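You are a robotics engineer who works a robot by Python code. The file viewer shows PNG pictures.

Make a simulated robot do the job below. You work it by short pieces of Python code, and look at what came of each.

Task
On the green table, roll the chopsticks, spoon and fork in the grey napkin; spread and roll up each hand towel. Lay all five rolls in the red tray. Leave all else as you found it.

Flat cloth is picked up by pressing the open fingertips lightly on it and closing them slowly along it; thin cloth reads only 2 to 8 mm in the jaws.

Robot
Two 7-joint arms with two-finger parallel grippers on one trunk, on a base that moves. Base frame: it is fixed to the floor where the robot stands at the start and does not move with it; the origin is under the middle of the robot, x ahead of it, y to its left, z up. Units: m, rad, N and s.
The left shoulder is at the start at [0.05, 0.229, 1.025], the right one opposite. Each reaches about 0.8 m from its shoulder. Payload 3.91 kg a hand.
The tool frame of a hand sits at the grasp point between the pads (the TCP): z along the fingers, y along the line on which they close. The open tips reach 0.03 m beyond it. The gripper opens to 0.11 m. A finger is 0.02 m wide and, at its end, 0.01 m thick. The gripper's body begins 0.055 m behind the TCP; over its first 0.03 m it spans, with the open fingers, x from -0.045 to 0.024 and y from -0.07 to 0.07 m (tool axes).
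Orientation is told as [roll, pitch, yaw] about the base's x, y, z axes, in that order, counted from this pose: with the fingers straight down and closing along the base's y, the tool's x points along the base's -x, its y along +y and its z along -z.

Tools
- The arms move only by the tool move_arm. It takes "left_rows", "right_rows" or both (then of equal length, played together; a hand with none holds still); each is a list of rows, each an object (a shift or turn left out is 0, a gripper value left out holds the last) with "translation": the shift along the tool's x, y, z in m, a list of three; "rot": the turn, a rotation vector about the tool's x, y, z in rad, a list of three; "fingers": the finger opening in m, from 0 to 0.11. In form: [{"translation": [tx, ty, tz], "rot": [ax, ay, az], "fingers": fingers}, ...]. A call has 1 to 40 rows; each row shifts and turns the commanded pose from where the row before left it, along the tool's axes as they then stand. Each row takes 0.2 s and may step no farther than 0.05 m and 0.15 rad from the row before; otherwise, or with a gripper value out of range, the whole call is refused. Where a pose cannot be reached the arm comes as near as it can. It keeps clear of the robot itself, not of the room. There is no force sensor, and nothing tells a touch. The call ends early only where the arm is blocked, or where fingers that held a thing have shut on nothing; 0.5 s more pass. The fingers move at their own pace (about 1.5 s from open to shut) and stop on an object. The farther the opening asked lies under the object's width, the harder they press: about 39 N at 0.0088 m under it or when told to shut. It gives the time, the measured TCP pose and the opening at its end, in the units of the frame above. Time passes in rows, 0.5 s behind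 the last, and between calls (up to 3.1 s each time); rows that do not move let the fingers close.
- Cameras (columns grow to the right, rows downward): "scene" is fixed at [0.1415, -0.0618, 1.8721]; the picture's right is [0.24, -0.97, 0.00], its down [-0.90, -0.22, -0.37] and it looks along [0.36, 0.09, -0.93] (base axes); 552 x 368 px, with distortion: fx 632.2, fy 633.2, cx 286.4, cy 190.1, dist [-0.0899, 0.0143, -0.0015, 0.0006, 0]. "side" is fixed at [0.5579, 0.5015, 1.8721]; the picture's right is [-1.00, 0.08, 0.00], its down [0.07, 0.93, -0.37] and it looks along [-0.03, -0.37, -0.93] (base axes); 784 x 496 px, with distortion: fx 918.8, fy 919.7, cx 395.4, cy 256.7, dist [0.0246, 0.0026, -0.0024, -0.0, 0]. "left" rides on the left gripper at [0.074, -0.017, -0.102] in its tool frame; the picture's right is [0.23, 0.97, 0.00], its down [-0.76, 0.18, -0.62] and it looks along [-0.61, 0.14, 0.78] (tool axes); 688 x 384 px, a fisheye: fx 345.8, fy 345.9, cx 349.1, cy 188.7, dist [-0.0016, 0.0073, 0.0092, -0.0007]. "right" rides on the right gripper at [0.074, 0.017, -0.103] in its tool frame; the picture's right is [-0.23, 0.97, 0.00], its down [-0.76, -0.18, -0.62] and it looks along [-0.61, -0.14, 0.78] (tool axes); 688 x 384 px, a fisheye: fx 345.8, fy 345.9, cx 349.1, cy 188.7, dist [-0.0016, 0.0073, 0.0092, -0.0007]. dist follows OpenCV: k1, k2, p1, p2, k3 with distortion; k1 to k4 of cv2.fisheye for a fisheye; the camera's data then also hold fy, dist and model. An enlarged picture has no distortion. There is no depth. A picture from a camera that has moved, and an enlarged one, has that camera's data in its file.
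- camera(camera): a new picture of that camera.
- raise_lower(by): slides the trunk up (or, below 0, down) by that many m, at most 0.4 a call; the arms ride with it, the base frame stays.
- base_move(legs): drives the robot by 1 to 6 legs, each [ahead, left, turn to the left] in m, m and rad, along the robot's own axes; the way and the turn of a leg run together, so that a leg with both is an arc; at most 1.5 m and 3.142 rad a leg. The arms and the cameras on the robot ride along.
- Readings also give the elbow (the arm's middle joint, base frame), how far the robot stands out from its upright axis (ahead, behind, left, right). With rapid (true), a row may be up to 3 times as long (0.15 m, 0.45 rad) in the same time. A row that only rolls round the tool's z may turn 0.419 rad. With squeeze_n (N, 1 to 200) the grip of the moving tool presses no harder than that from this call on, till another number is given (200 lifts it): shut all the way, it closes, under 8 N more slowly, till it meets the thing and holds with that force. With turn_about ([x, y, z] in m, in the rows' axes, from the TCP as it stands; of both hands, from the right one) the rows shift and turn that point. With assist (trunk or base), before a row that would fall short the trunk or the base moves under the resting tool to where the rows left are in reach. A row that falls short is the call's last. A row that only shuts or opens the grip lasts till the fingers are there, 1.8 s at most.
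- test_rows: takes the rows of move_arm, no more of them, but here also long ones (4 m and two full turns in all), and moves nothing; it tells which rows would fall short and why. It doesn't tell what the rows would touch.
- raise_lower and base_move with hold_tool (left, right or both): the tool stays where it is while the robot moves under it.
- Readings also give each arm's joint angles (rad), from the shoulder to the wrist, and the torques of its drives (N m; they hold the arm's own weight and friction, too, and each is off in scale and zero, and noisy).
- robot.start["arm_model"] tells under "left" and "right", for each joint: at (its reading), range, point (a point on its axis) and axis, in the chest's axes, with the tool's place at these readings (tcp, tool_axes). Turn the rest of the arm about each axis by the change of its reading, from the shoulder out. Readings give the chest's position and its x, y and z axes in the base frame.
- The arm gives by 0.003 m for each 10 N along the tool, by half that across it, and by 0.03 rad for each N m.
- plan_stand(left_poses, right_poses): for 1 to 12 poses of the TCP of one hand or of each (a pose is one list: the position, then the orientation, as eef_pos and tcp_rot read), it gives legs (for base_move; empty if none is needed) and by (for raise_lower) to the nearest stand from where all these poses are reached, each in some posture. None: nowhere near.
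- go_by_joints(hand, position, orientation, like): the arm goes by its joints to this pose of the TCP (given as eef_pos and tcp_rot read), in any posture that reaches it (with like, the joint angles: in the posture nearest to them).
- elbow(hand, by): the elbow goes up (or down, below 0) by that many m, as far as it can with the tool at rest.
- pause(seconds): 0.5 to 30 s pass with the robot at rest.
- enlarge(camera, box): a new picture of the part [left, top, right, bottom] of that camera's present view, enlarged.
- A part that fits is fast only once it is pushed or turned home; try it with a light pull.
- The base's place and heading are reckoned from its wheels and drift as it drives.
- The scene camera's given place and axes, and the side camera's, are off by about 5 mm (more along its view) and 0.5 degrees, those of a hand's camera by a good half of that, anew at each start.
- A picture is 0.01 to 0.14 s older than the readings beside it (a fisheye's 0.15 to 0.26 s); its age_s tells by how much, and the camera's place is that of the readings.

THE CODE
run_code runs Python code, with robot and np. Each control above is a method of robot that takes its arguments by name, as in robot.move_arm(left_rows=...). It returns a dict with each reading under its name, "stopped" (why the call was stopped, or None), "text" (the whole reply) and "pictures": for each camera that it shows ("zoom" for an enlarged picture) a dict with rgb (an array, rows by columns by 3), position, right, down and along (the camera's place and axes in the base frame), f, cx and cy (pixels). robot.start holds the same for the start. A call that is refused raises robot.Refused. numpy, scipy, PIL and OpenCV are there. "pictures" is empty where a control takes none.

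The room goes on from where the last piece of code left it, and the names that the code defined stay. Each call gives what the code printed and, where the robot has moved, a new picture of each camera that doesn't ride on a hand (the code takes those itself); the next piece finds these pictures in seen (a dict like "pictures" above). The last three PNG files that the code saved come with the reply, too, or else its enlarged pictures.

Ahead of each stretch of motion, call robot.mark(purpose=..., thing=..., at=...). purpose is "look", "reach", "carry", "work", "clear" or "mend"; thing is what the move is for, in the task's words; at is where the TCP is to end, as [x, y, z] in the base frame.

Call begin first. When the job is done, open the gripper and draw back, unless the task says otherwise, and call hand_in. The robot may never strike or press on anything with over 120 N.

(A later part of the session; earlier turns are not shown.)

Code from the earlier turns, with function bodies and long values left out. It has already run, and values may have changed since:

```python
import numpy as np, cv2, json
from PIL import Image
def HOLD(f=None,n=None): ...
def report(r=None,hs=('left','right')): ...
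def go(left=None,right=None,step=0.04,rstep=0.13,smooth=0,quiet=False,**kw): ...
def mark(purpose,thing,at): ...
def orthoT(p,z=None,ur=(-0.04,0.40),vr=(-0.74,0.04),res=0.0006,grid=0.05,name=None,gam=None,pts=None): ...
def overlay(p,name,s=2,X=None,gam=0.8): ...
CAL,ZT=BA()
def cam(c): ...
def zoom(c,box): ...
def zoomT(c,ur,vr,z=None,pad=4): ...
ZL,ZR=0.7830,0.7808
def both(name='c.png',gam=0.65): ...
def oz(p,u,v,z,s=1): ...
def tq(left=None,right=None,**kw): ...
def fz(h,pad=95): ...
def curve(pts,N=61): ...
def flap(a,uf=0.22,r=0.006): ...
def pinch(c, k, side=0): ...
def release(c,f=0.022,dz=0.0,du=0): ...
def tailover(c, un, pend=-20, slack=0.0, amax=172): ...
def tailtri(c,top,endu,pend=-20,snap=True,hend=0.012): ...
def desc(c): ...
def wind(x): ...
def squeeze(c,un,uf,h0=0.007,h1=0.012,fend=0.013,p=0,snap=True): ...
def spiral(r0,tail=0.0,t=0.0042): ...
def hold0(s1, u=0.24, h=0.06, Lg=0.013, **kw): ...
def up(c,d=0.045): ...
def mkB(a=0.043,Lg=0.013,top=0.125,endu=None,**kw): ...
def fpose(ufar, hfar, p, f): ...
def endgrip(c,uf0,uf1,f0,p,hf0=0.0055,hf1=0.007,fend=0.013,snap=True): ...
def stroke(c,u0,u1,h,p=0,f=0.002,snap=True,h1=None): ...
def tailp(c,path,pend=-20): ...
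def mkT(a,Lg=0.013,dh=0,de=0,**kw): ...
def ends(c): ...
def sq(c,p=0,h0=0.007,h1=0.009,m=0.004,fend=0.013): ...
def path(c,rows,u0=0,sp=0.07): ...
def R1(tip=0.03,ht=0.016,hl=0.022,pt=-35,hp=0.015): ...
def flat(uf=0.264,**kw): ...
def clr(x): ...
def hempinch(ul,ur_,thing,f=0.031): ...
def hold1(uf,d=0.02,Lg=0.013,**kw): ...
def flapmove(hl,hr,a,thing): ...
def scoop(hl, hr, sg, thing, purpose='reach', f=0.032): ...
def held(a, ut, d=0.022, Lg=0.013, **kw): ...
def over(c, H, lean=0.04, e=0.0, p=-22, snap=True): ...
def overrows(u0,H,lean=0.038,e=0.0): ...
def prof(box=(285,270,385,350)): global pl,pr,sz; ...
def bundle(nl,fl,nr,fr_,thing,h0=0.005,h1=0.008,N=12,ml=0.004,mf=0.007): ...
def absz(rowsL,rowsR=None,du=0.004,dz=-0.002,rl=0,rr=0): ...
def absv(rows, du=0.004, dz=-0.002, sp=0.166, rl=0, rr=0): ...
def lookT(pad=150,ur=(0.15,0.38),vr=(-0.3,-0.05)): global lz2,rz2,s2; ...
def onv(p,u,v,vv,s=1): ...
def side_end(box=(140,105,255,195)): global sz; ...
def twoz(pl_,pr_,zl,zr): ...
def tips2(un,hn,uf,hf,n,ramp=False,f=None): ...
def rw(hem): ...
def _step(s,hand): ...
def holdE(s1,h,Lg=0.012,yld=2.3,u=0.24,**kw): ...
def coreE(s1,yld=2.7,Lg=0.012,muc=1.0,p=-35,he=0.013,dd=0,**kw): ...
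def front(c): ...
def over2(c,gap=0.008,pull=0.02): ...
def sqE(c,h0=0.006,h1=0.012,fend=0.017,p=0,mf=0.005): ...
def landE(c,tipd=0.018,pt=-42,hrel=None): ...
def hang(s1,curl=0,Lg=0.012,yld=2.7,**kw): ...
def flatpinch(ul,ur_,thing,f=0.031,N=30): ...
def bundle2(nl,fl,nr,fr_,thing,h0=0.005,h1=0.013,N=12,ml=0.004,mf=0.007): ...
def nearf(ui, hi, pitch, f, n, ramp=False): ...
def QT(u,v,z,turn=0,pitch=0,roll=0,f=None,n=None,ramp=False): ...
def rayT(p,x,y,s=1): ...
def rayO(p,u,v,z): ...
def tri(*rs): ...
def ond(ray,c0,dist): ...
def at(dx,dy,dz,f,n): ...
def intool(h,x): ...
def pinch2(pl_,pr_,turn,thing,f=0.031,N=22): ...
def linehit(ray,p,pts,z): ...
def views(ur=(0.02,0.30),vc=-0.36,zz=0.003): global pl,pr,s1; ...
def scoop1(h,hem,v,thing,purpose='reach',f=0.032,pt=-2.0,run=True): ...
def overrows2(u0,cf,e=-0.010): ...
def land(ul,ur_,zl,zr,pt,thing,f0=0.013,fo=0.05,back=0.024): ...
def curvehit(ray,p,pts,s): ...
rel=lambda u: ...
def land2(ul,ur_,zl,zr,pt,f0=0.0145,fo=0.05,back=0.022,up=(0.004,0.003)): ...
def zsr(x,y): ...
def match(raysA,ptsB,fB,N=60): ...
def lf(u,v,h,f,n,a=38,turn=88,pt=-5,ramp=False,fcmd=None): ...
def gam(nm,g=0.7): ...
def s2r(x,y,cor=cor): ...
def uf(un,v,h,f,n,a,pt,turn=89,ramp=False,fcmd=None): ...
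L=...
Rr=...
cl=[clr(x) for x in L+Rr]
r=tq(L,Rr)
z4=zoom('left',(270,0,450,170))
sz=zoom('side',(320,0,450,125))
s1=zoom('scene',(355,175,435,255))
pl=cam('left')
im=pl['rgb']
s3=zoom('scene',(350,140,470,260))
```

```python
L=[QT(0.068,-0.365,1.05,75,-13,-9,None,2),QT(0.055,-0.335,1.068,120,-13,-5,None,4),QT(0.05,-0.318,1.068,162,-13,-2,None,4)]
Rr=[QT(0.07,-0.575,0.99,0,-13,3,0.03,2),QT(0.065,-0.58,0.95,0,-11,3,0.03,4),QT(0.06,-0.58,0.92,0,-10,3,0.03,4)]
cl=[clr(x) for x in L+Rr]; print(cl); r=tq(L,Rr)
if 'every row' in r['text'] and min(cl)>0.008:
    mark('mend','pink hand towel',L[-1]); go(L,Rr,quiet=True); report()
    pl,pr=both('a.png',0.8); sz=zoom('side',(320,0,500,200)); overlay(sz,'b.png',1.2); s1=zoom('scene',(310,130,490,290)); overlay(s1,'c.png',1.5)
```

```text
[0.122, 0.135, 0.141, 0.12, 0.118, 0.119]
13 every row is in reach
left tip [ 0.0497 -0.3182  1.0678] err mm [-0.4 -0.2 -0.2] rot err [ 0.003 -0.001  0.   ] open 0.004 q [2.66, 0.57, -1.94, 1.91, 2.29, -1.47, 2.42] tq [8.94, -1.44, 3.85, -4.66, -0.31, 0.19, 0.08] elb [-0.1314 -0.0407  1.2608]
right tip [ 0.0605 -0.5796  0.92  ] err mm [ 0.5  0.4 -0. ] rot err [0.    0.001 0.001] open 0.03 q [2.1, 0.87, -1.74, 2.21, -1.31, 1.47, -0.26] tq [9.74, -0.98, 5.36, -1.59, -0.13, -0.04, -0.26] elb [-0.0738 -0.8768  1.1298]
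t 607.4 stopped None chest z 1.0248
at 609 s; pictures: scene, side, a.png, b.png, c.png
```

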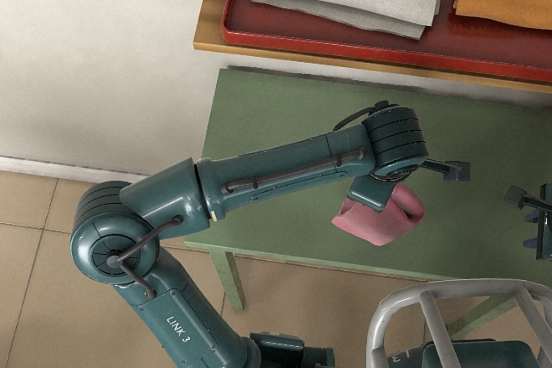

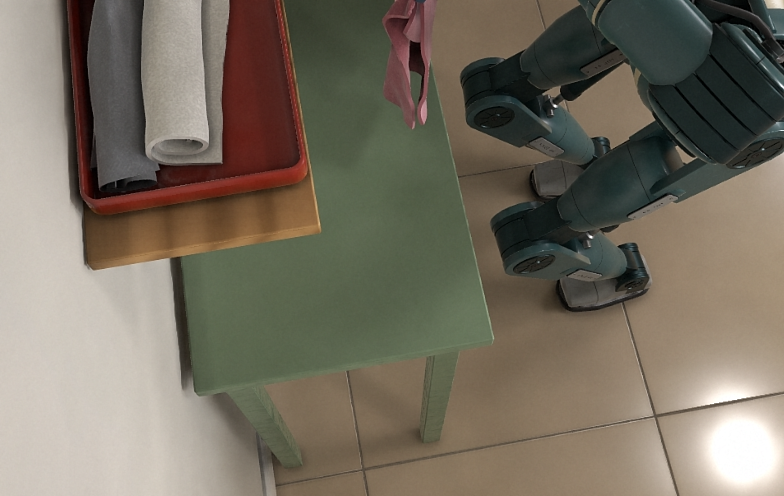

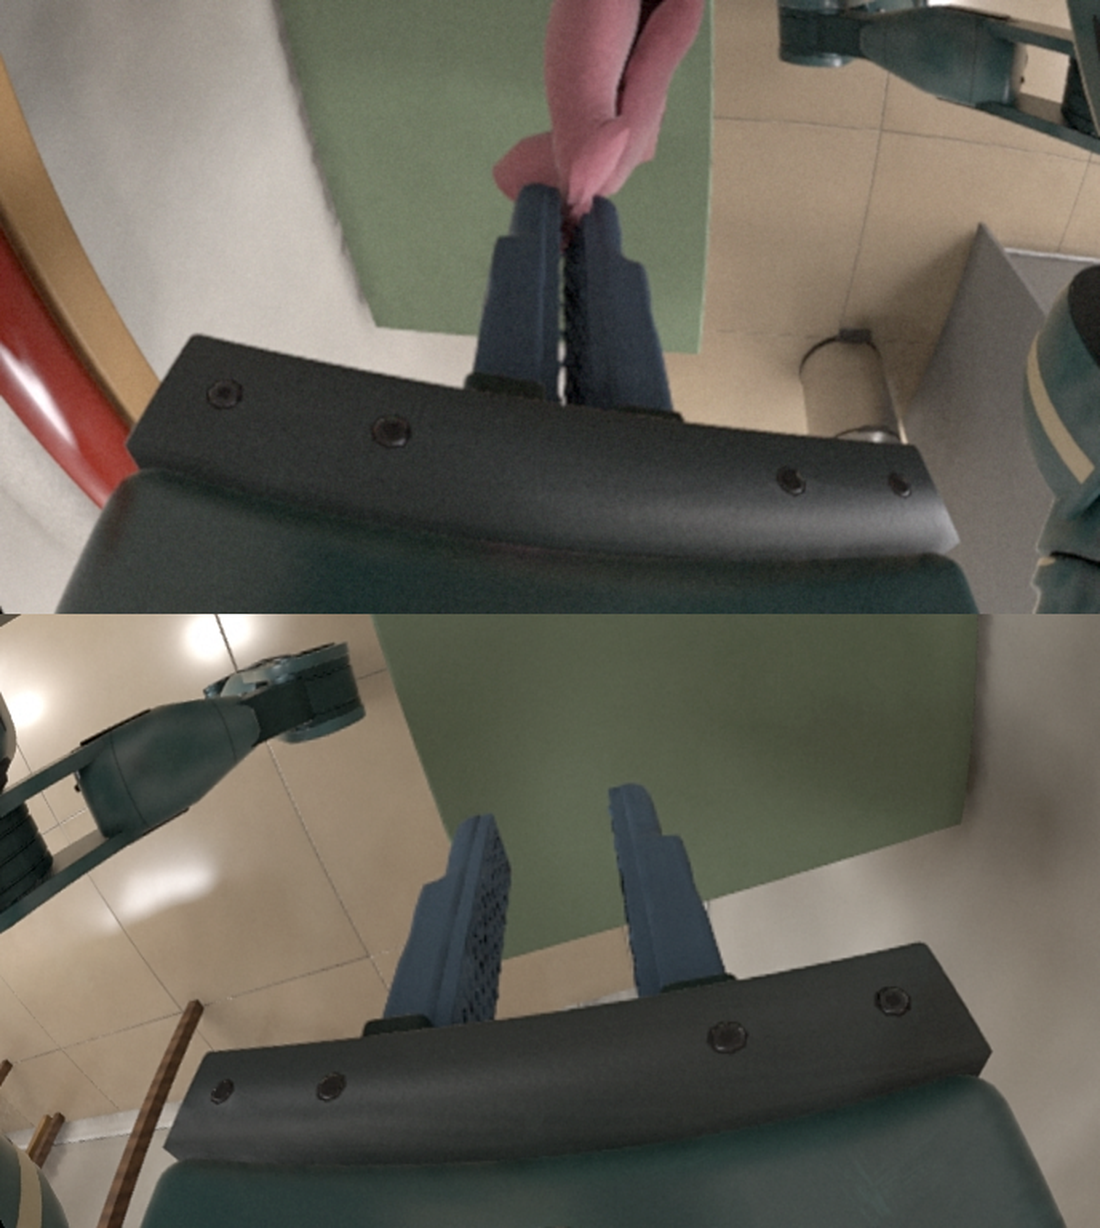

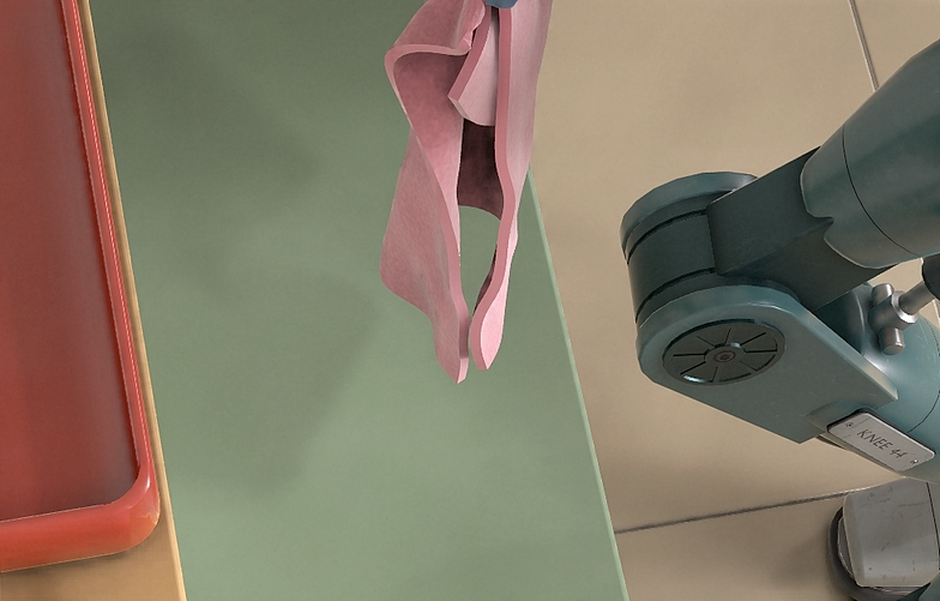

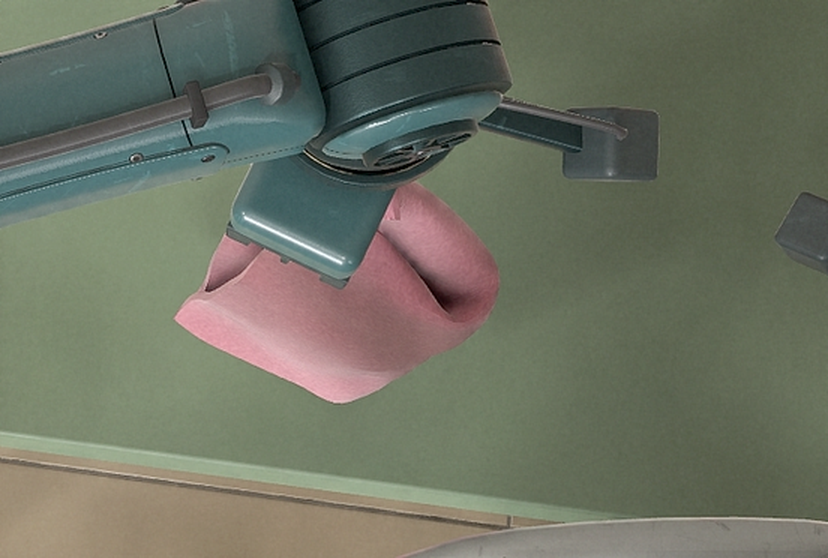

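```python
sz=zoom('side',(365,0,455,135)); overlay(sz,'b.png',1.7); s1=zoom('scene',(325,175,435,255)); overlay(s1,'c.png',1.7)
z4=zoom('left',(290,0,460,170)); overlay(z4,'a.png',1.2); gam('a.png',0.8)
print(sz['rgb'].shape,s1['rgb'].shape)
```

```text
(501, 784, 3) (372, 552, 3)
at 610 s; pictures: b.png, c.png, a.png
```

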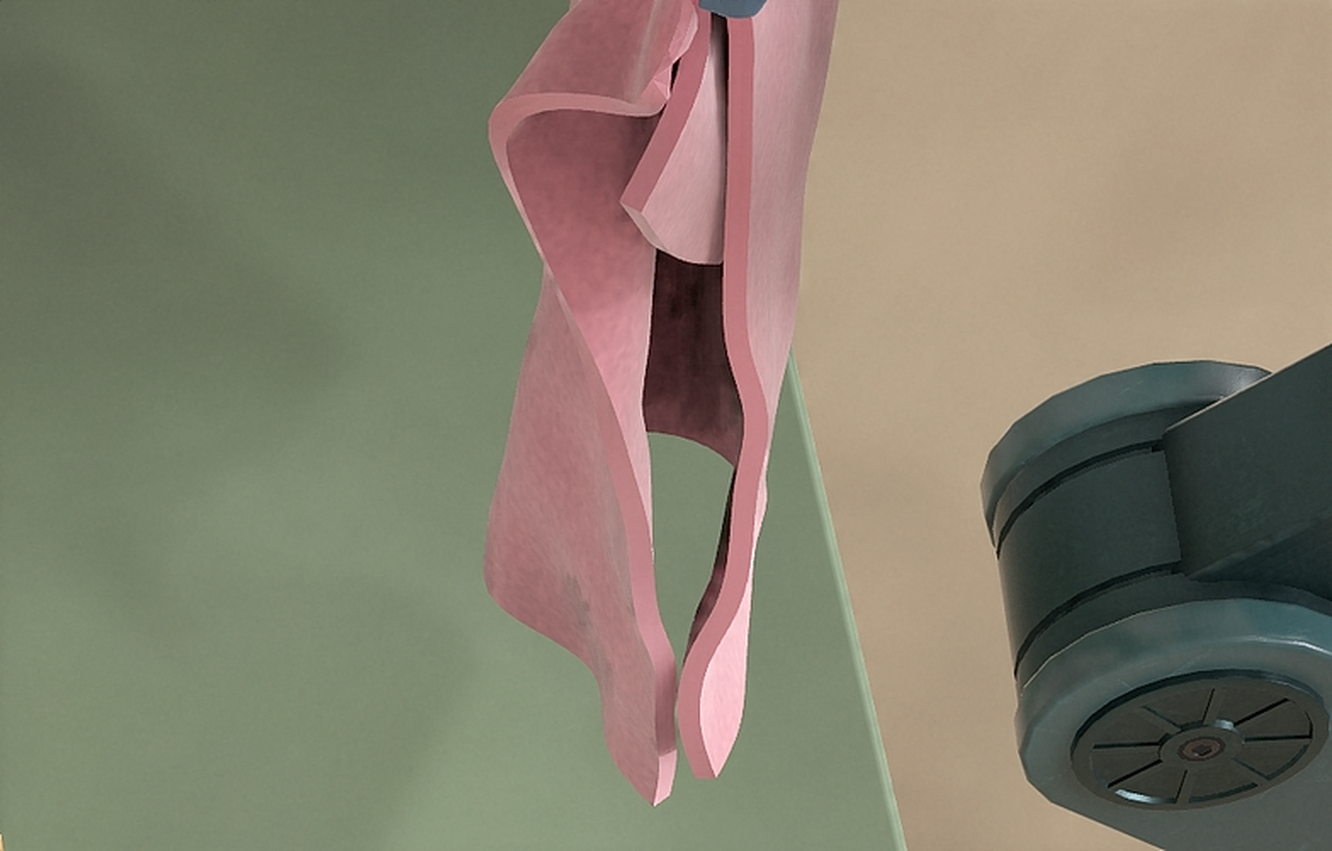

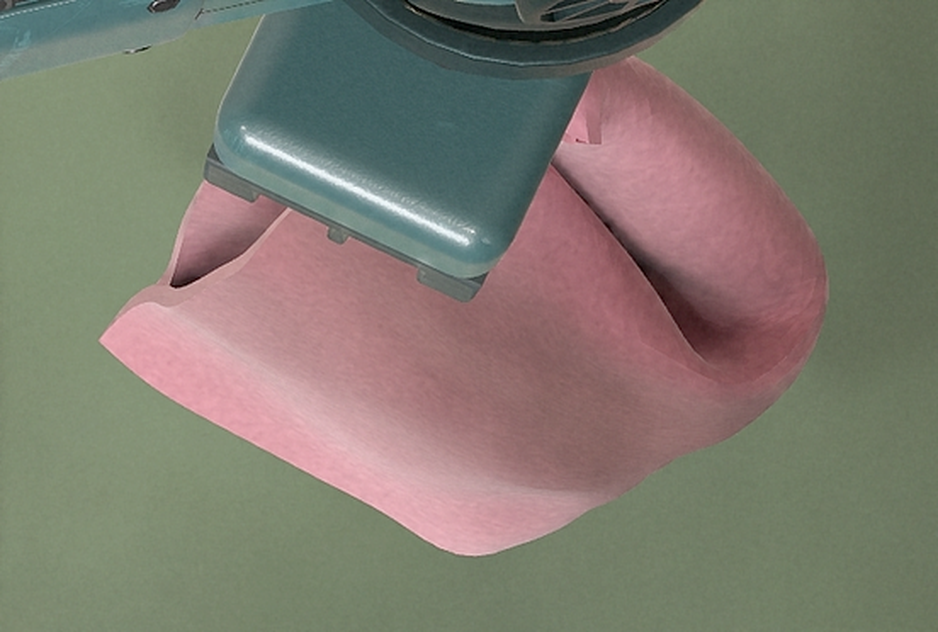

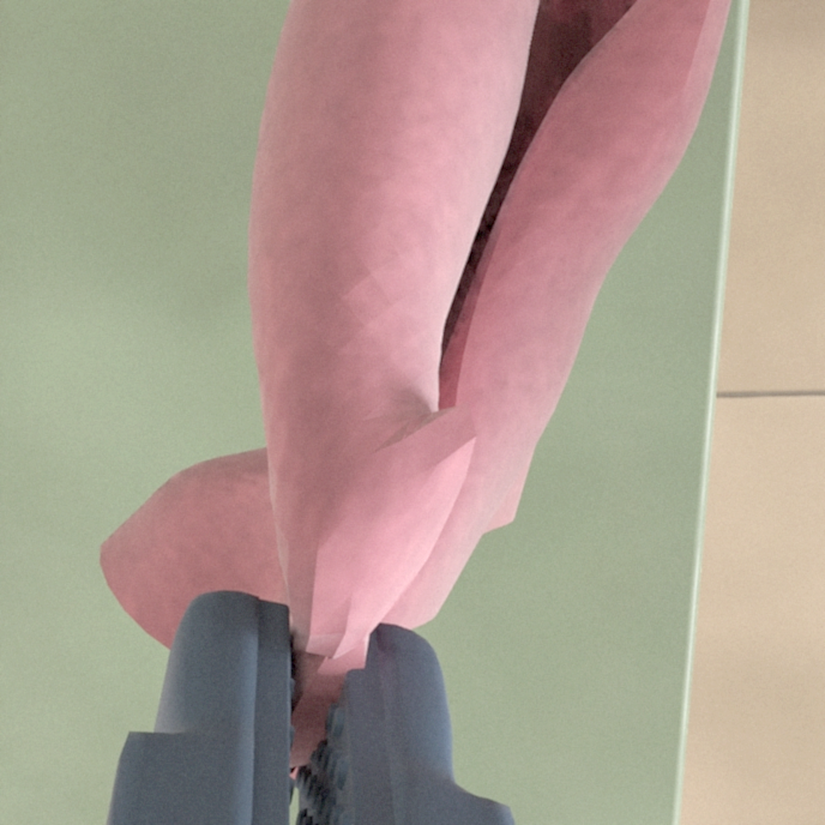

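```python
print('D',tri(rayT(sz,712,777,1.7),rayT(s1,100,342,1.7)),tri(rayT(sz,712,777,1.7),rayT(z4,513,522,1.2)))
print('A?',tri(rayT(sz,655,803,1.7),rayT(s1,100,342,1.7)))
print('fold',tri(rayT(sz,735,468,1.7),rayT(s1,470,552,1.7)),tri(rayT(sz,765,500,1.7),rayT(s1,470,552,1.7)))
print('touch pt',tri(rayT(sz,682,680,1.7),rayT(s1,160,293,1.7)))
for k in range(3):
    z=zoom('side',(365,0,455,135)); Image.fromarray(z['rgb'][:,230:530]).save('t%d.png'%k)
Image.fromarray(np.hstack([np.asarray(Image.open('t%d.png'%k)) for k in range(3)])).save('a.png')
```

```text
D (array([ 0.0534, -0.2691,  0.8762]), [0.0012, 0.0012]) (array([ 0.0506, -0.263 ,  0.8866]), [0.005, 0.005])
A? (array([ 0.0613, -0.2715,  0.861 ]), [0.0042, 0.0042])
fold (array([ 0.0308, -0.354 ,  0.8443]), [0.0032, 0.0032]) (array([ 0.0285, -0.3515,  0.8406]), [0.0012, 0.0012])
touch pt (array([ 0.0579, -0.2792,  0.8969]), [0.0008, 0.0008])
at 610 s; pictures: t1.png, t2.png, a.png
```

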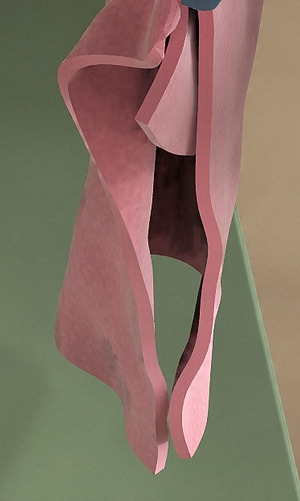

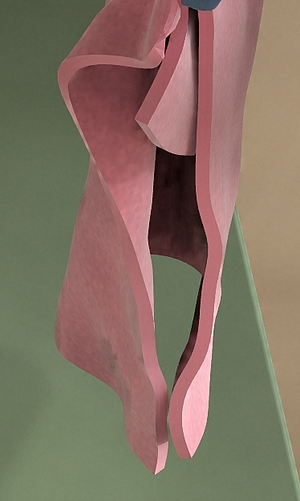

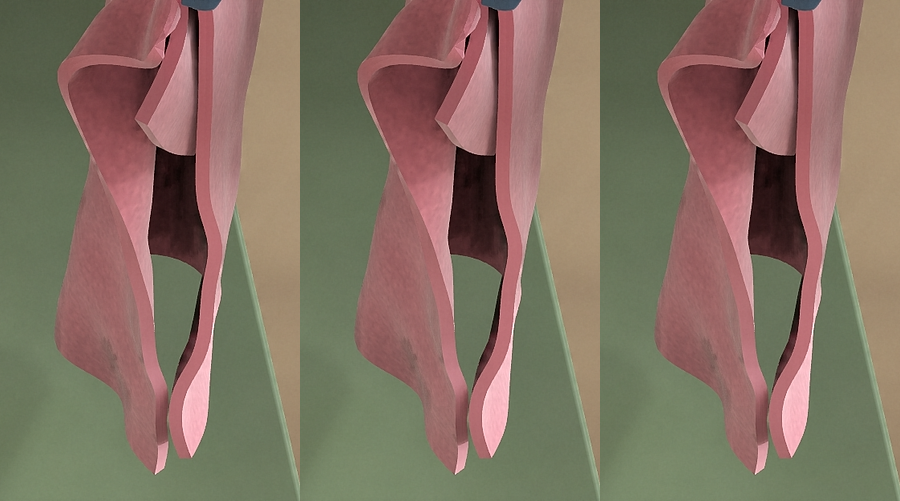

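```python
pth=[(0.075,-0.36,0.268,-13,3),(0.088,-0.40,0.238,-13,3),(0.108,-0.408,0.200,-16,2),(0.15,-0.41,0.150,-21,3),(0.205,-0.41,0.092,-22,3),(0.255,-0.41,0.045,-18,3),(0.278,-0.41,0.022,-14,2)]
L=[QT(u,v,ZL+h,166,pt,-2,None,n) for u,v,h,pt,n in pth]
Rr=[QT(0.06,-0.63,0.92,0,-10,3,None,3)]+[HOLD(None,16)]
cl=[clr(x) for x in L]; print(cl); r=tq(L,Rr)
if 'every row' in r['text'] and min(cl)>0.008:
    mark('mend','pink hand towel',L[-1]); go(L,Rr,quiet=True); report()
    pl,pr=both('b.png',0.8); s1=zoomT('scene',(0.02,0.34),(-0.58,-0.26)); orthoT(s1,ZT+0.005,(0.02,0.34),(-0.58,-0.26),0.0004,0.02,name='a.png',gam=0.8)
    sz=zoom('side',(300,0,440,100)); overlay(sz,'c.png',1.2)
```

```text
[0.116, 0.102, 0.094, 0.07, 0.031, 0.038, 0.057]
32 every row is in reach
left tip [ 0.2765 -0.4096  0.8045] err mm [-1.6  0.3 -0.5] rot err [ 0.004 -0.003 -0.001] open 0.004 q [1.9, 0.07, -2.17, 1.18, 1.92, -1.04, 2.32] tq [16.62, 0.83, 4.45, -3.22, -0.3, 0.23, 0.05] elb [ 0.0351 -0.189   1.1152]
right tip [ 0.06   -0.6298  0.92  ] err mm [ 0.1  0.2 -0. ] rot err [0.    0.001 0.001] open 0.03 q [2.12, 1.04, -1.77, 2.23, -1.32, 1.51, -0.4] tq [8.11, -1.49, 5.2, -1.96, -0.21, -0.08, -0.23] elb [-0.1109 -0.9105  1.112 ]
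t 616.9 stopped None chest z 1.0249
at 617 s; pictures: scene, side, b.png, a.png, c.png
```

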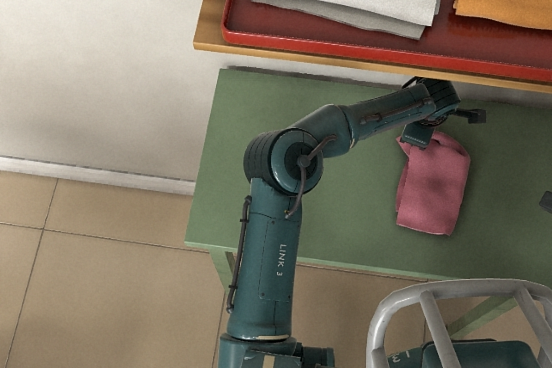

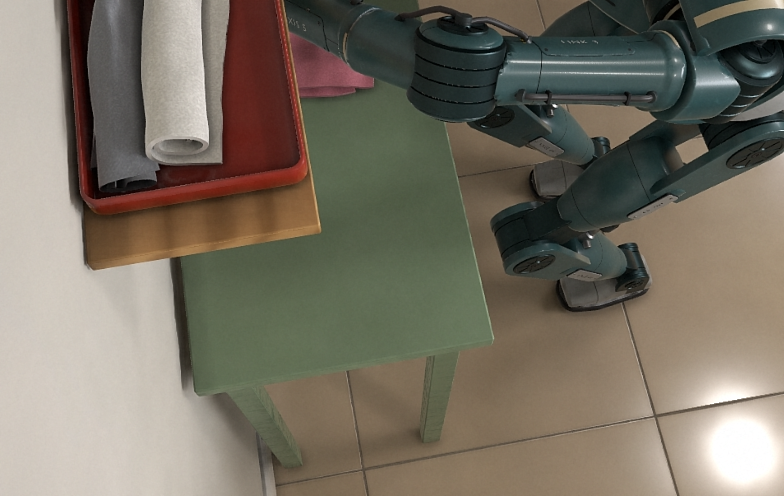

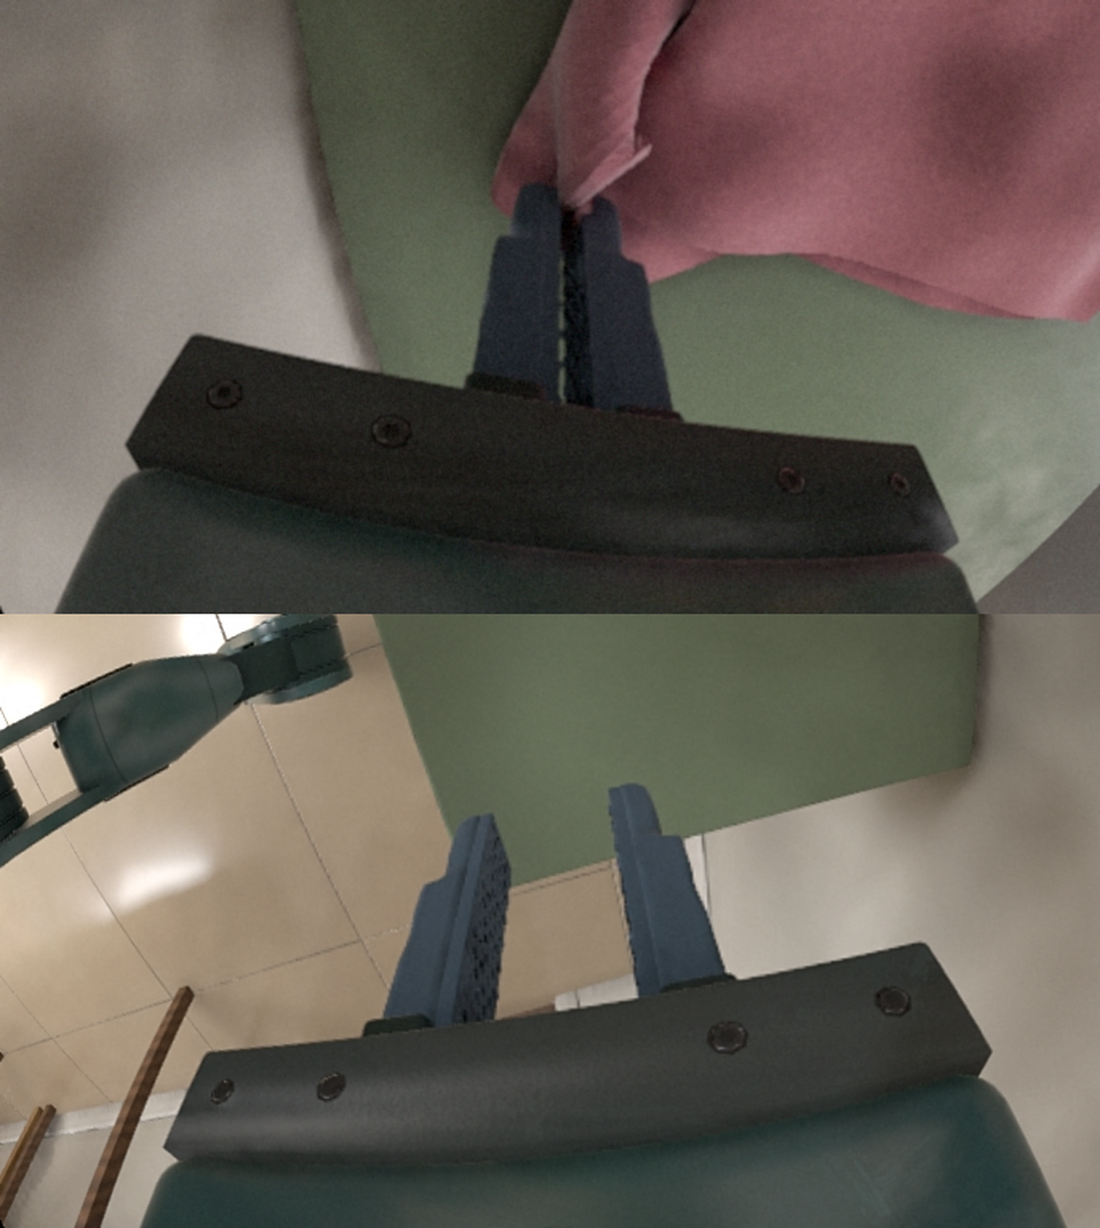

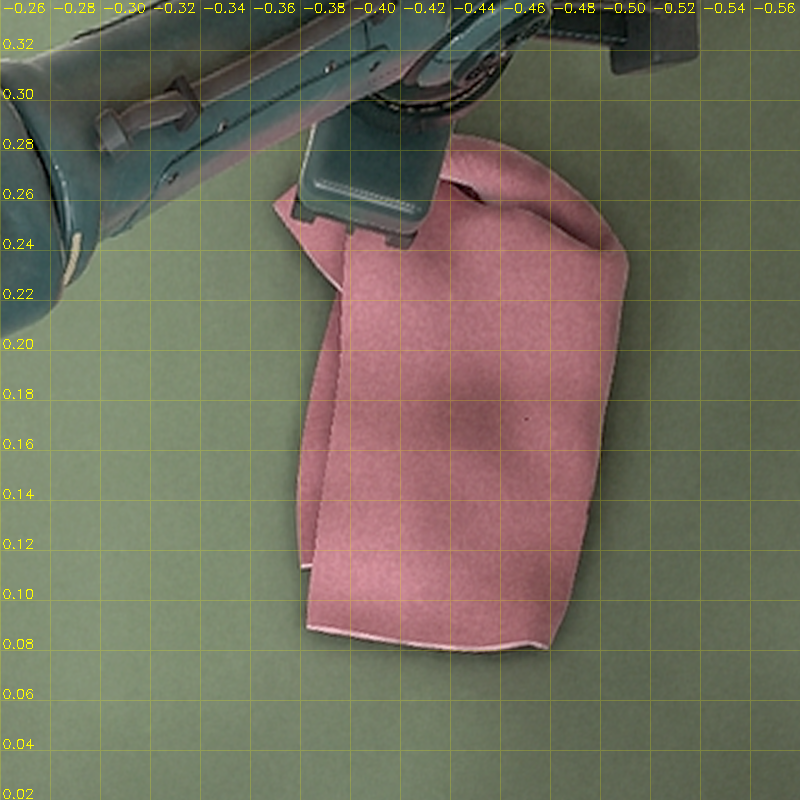

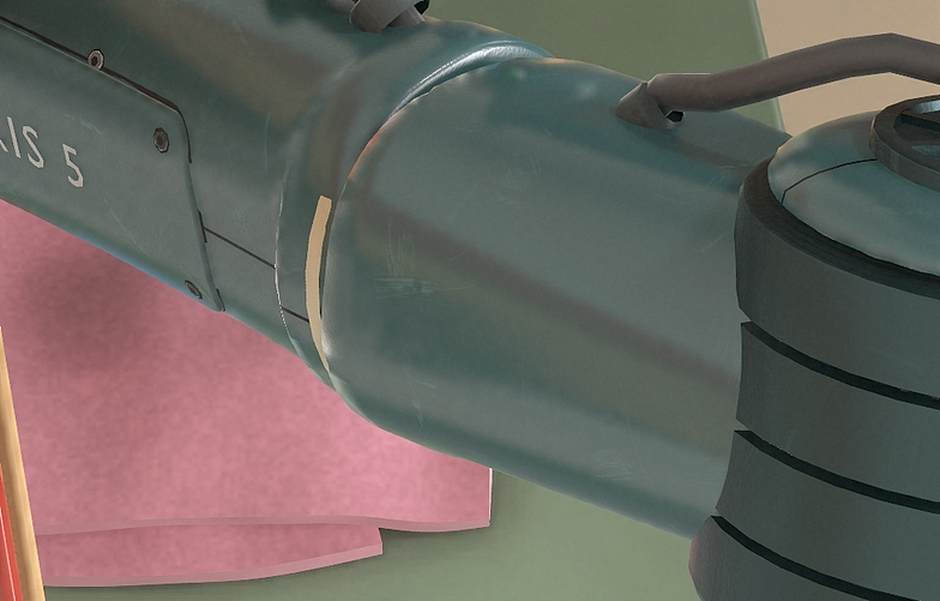

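```python
L=[QT(0.279,-0.41,ZL+0.022,166,-14,-2,0.018,2),QT(0.28,-0.408,ZL+0.036,166,-15,-2,0.028,1),QT(0.262,-0.395,ZL+0.068,150,-17,-2,0.03,2),QT(0.20,-0.30,ZL+0.082,100,-14,-2,None,7),QT(0.135,-0.21,ZL+0.08,35,-8,0,None,9)]
Rr=[HOLD(0.024,5),QT(0.07,-0.54,0.88,-6,-10,3,None,7),QT(0.092,-0.402,ZR+0.036,-14,-10,3,None,9)]
cl=[clr(x) for x in L]; print(cl); r=tq(L,Rr)
if 'every row' in r['text'] and min(cl)>0.008:
    mark('reach','pink hand towel',Rr[-1]); go(L,Rr,quiet=True,squeeze_n=200); report()
    pl,pr=both('b.png',0.8); rz2=fz('right',150); overlay(rz2,'c.png',1.2)
    s1=zoomT('scene',(0.02,0.34),(-0.58,-0.26)); orthoT(s1,ZT+0.005,(0.02,0.34),(-0.58,-0.26),0.0004,0.02,name='a.png',gam=0.8)
```

```text
[0.057, 0.044, 0.014, 0.012, 0.045]
37 every row is in reach
left tip [ 0.1338 -0.2104  0.862 ] err mm [-1.3 -0.3 -1. ] rot err [-0.002 -0.004 -0.001] open 0.031 q [2.15, 0.84, -2.11, 1.98, 1.77, -1.28, 0.06] tq [12.24, -2.03, 6.13, -1.8, -0.07, -0.08, 0.01] elb [-0.075   0.0261  1.137 ]
right tip [ 0.0921 -0.4018  0.8174] err mm [0.  0.3 0.6] rot err [-0.003 -0.001  0.001] open 0.0239 q [1.86, 0.23, -1.84, 1.86, -1.53, 1.26, 0.29] tq [13.27, 1.0, 5.71, -1.24, -0.27, 0.02, -0.24] elb [ 0.0345 -0.7033  1.1082]
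t 625.4 stopped None chest z 1.0254
at 625 s; pictures: scene, side, b.png, c.png, a.png
```

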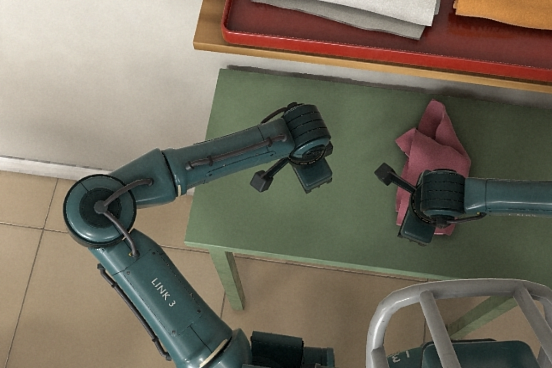

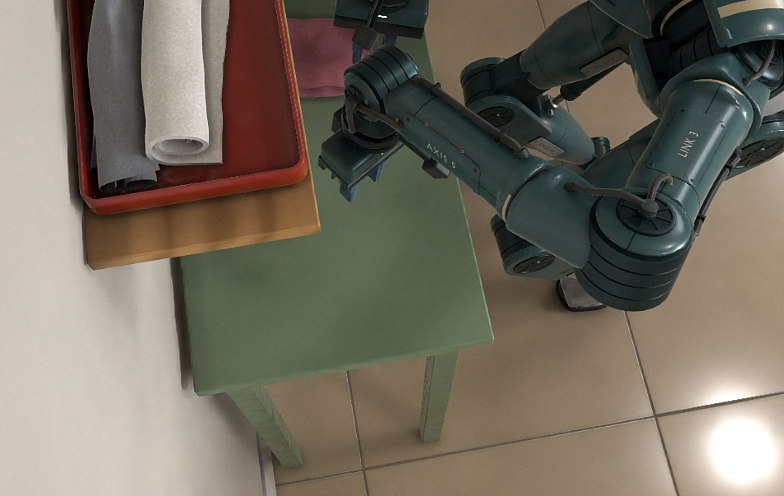

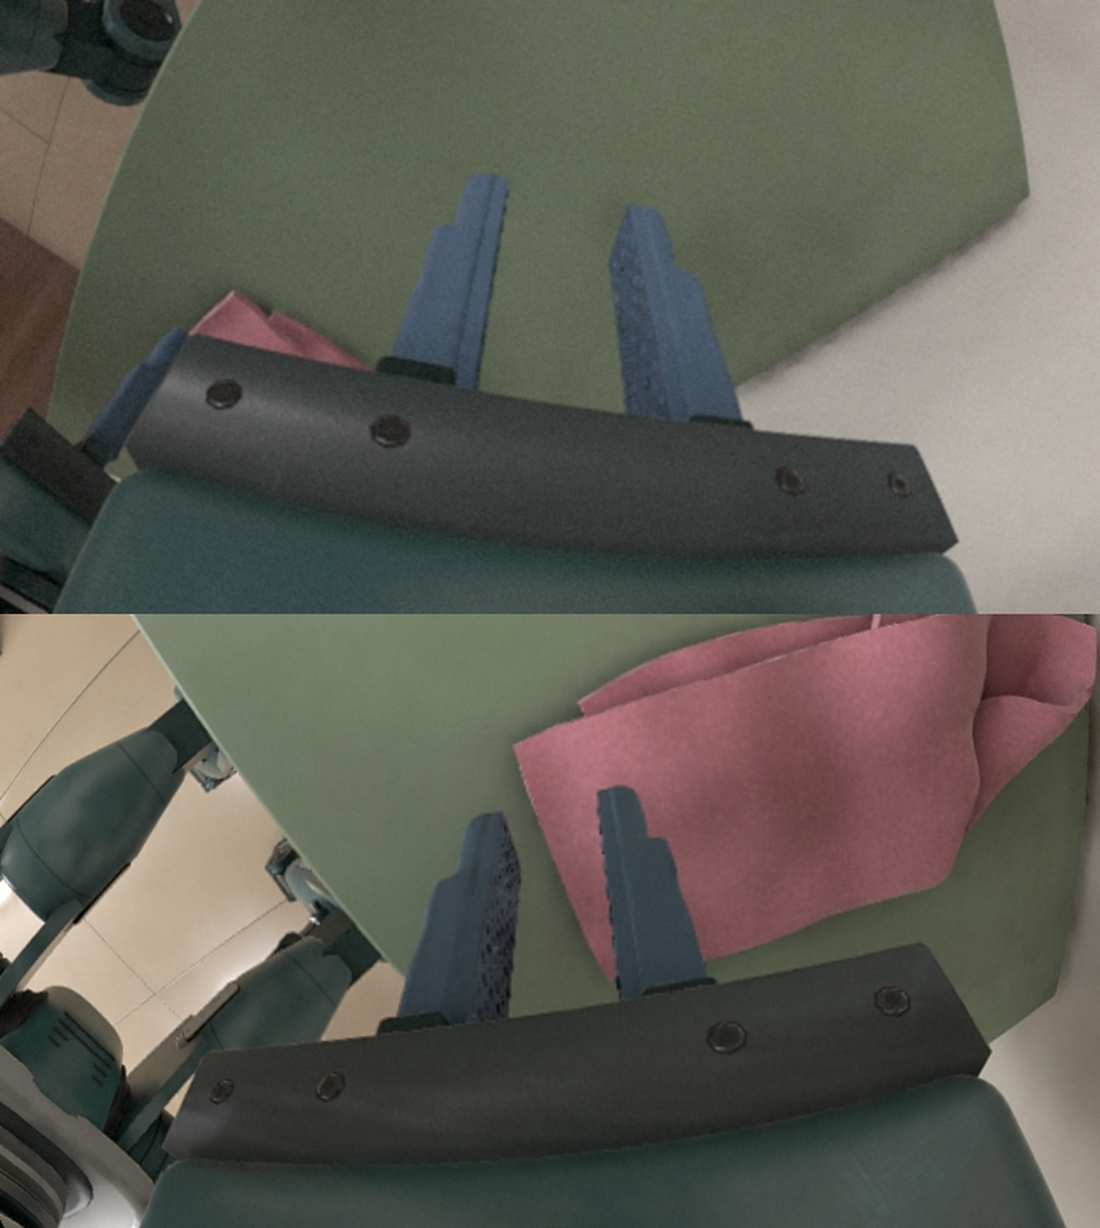

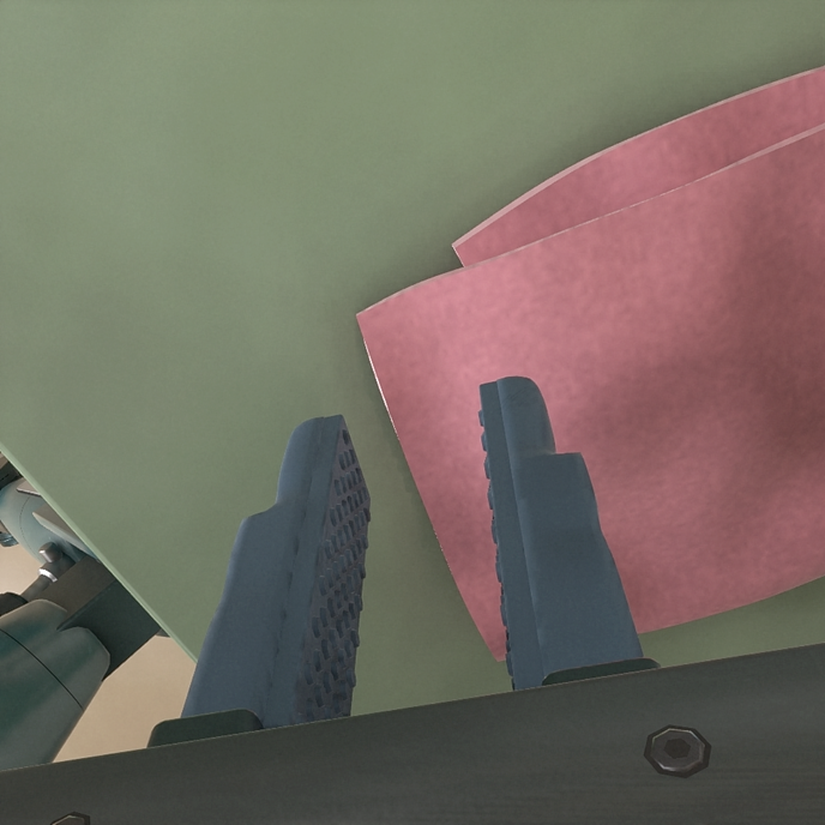

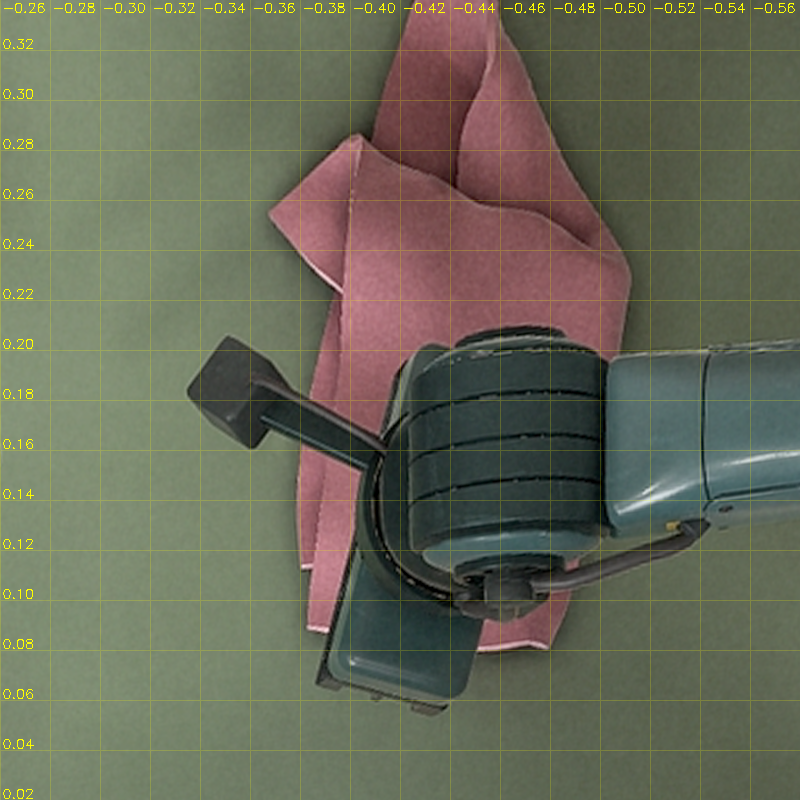

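```python
print('D',oz(rz2,357,315,ZR+0.004,1.2),tri(rayT(rz2,357,315,1.2),rayT(pl,233,290,1.6)),oz(pl,233,290,ZL+0.004,1.6))
print('D hem',oz(rz2,390,425,ZR+0.005,1.2),oz(rz2,440,545,ZR+0.006,1.2),oz(rz2,498,660,ZR+0.008,1.2),'side',oz(rz2,465,268,ZR+0.007,1.2))
print('A',oz(rz2,452,246,ZR+0.003,1.2),oz(rz2,464,266,ZR+0.003,1.2),tri(rayT(rz2,452,246,1.2),rayT(pl,273,312,1.6)),oz(pl,273,312,ZL+0.003,1.6),oz(rz2,570,170,ZR+0.003,1.2))
```

```text
D [ 0.0916 -0.3839  0.7848] (array([ 0.0901, -0.3836,  0.7875]), [0.0017, 0.0017]) [ 0.0885 -0.3848  0.787 ]
D hem [ 0.0859 -0.4088  0.7858] [ 0.0816 -0.4428  0.7868] [ 0.0792 -0.4828  0.7888] side [ 0.116  -0.3858  0.7878]
A [ 0.1158 -0.3815  0.7838] [ 0.1163 -0.3864  0.7838] (array([ 0.1139, -0.3805,  0.7895]), [0.0015, 0.0015]) [ 0.1134 -0.3848  0.786 ] [ 0.1435 -0.3802  0.7838]
at 625 s; pictures: none, as the robot has not moved
```

```python
cD=np.array([0.096,-0.396]); bD=np.array([0.978,-0.208])
Rr=[QT(*cD,ZR+0.013,-12,-7,1,0.027,2),QT(*cD,ZR+0.003,-12,-7,0,0.027,2),QT(*(cD+0.007*bD),ZR+0.0028,-12,-7,0,0.013,3,True)]
r=tq(None,Rr)
if 'every row' in r['text']:
    mark('reach','pink hand towel',Rr[-1]); go(None,Rr,quiet=True,squeeze_n=200); report(hs=('right',))
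    rz1=fz('right',130); overlay(rz1,'a.png',1.2)
    go(None,[QT(*(cD+0.012*bD),ZR+0.003,-12,-5,0,0.0,1),HOLD(0.0,1),HOLD(0.0,1)],squeeze_n=25)
    rz2=fz('right',130); overlay(rz2,'b.png',1.2)
```

```text
7 every row is in reach
right tip [ 0.1028 -0.3977  0.7851] err mm [-0.2 -0.3  1.5] rot err [ 0.002 -0.005  0.005] open 0.0123 q [1.79, 0.17, -1.88, 1.75, -1.52, 1.27, 0.2] tq [12.73, 2.01, 5.67, -0.92, -0.26, 0.02, -0.29] elb [ 0.0413 -0.684   1.088 ]
t 627.1 stopped None chest z 1.0254
right tip [ 0.1077 -0.3984  0.7855] err mm [-0.1  0.   1.7] rot err [ 0.003 -0.002  0.003] open 0.0029 q [1.78, 0.17, -1.87, 1.7, -1.48, 1.28, 0.14] tq [13.26, 1.97, 5.32, -0.33, -0.11, 0.05, -0.26] elb [ 0.0422 -0.6851  1.084 ]
t 628.2 stopped None chest z 1.0254
at 628 s; pictures: scene, side, a.png, b.png
```

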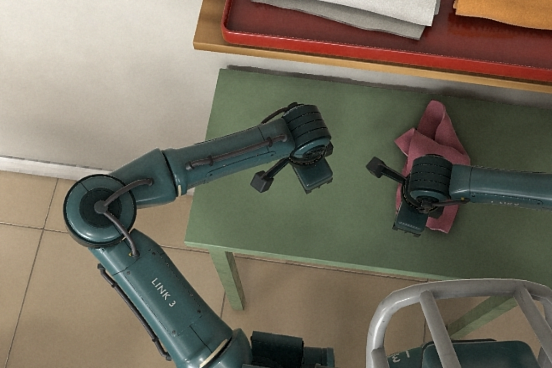

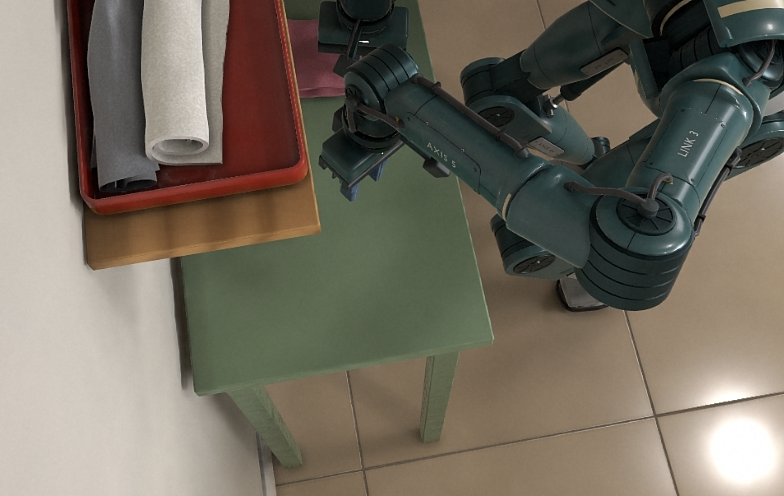

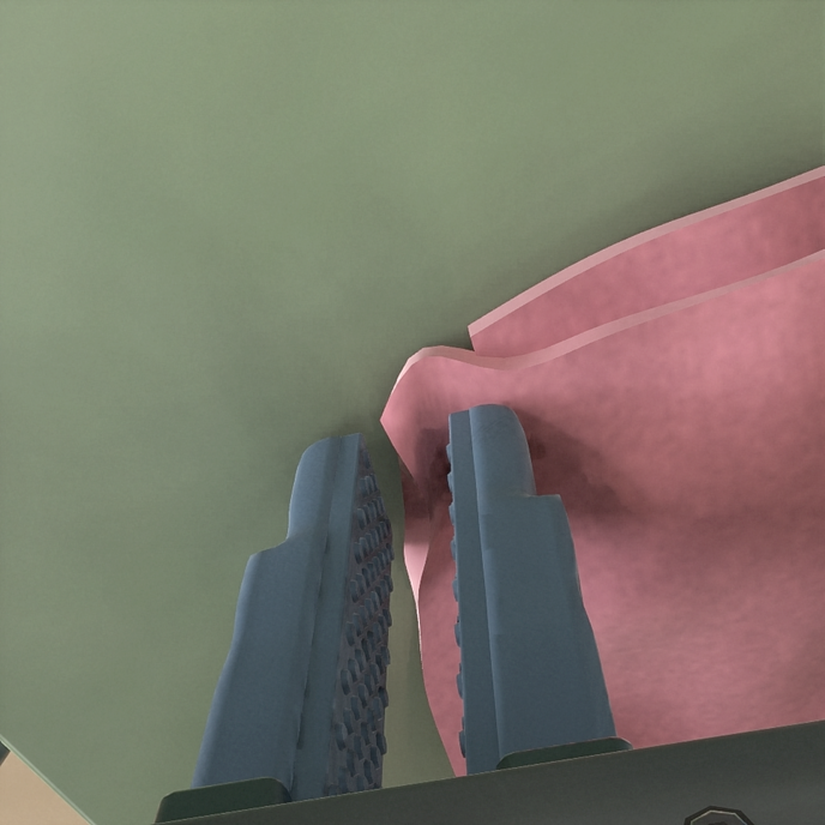

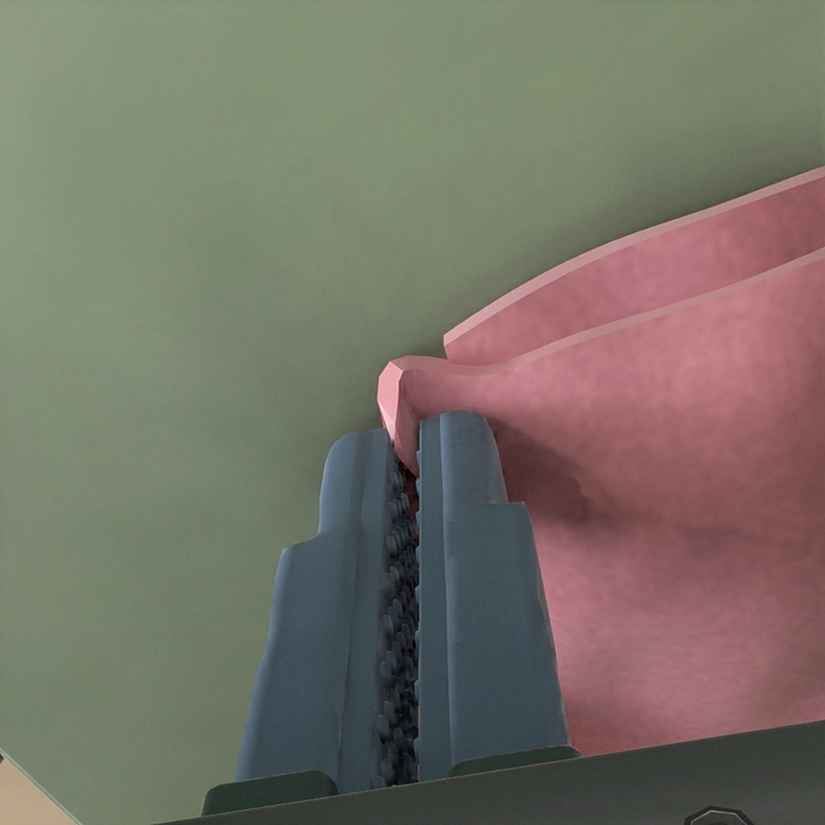

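```python
Rr=[QT(0.106,-0.404,ZR+0.04,-24,-7,1,None,2),QT(0.102,-0.45,ZR+0.085,-56,-9,3,None,4),QT(0.10,-0.52,ZR+0.095,-92,-9,3,None,5),QT(0.10,-0.562,ZR+0.08,-122,-8,2,None,4)]
L=[QT(0.134,-0.215,ZL+0.08,22,-8,0,None,2),QT(0.132,-0.25,ZL+0.075,8,-7,-1,None,4),QT(0.128,-0.325,ZL+0.06,-2,-5,-3,None,5),QT(0.125,-0.385,ZL+0.036,-6,-3,-3,0.03,4)]
cl=[clr(x) for x in L+Rr]; print(cl); r=tq(L,Rr)
if 'every row' in r['text'] and min(cl)>0.008:
    mark('work','pink hand towel',Rr[-1]); go(L,Rr,quiet=True); report()
    pl,pr=both('b.png',0.8); lz2=fz('left',150); overlay(lz2,'c.png',1.2)
    s1=zoomT('scene',(0.02,0.36),(-0.64,-0.30)); orthoT(s1,ZT+0.005,(0.02,0.36),(-0.64,-0.30),0.0004,0.02,name='a.png',gam=0.8)
```

```text
[0.046, 0.047, 0.052, 0.064, 0.089, 0.079, 0.078, 0.079]
15 every row is in reach
left tip [ 0.1235 -0.3856  0.8184] err mm [-1.5 -0.6 -0.6] rot err [-0.002 -0.    -0.002] open 0.031 q [1.94, 0.36, -1.97, 1.78, 1.83, -1.19, -0.37] tq [14.55, 0.88, 5.95, -1.7, -0.15, 0.1, -0.05] elb [ 0.0165 -0.1021  1.125 ]
right tip [ 0.1    -0.5619  0.8617] err mm [0.  0.1 0.9] rot err [-0.001 -0.001 -0.001] open 0.003 q [2.06, 0.73, -1.95, 2.07, -1.4, 1.3, 1.84] tq [11.04, 0.58, 5.59, -1.35, -0.29, -0.09, -0.08] elb [-0.0414 -0.8439  1.1332]
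t 631.7 stopped None chest z 1.0247
at 632 s; pictures: scene, side, b.png, c.png, a.png
```

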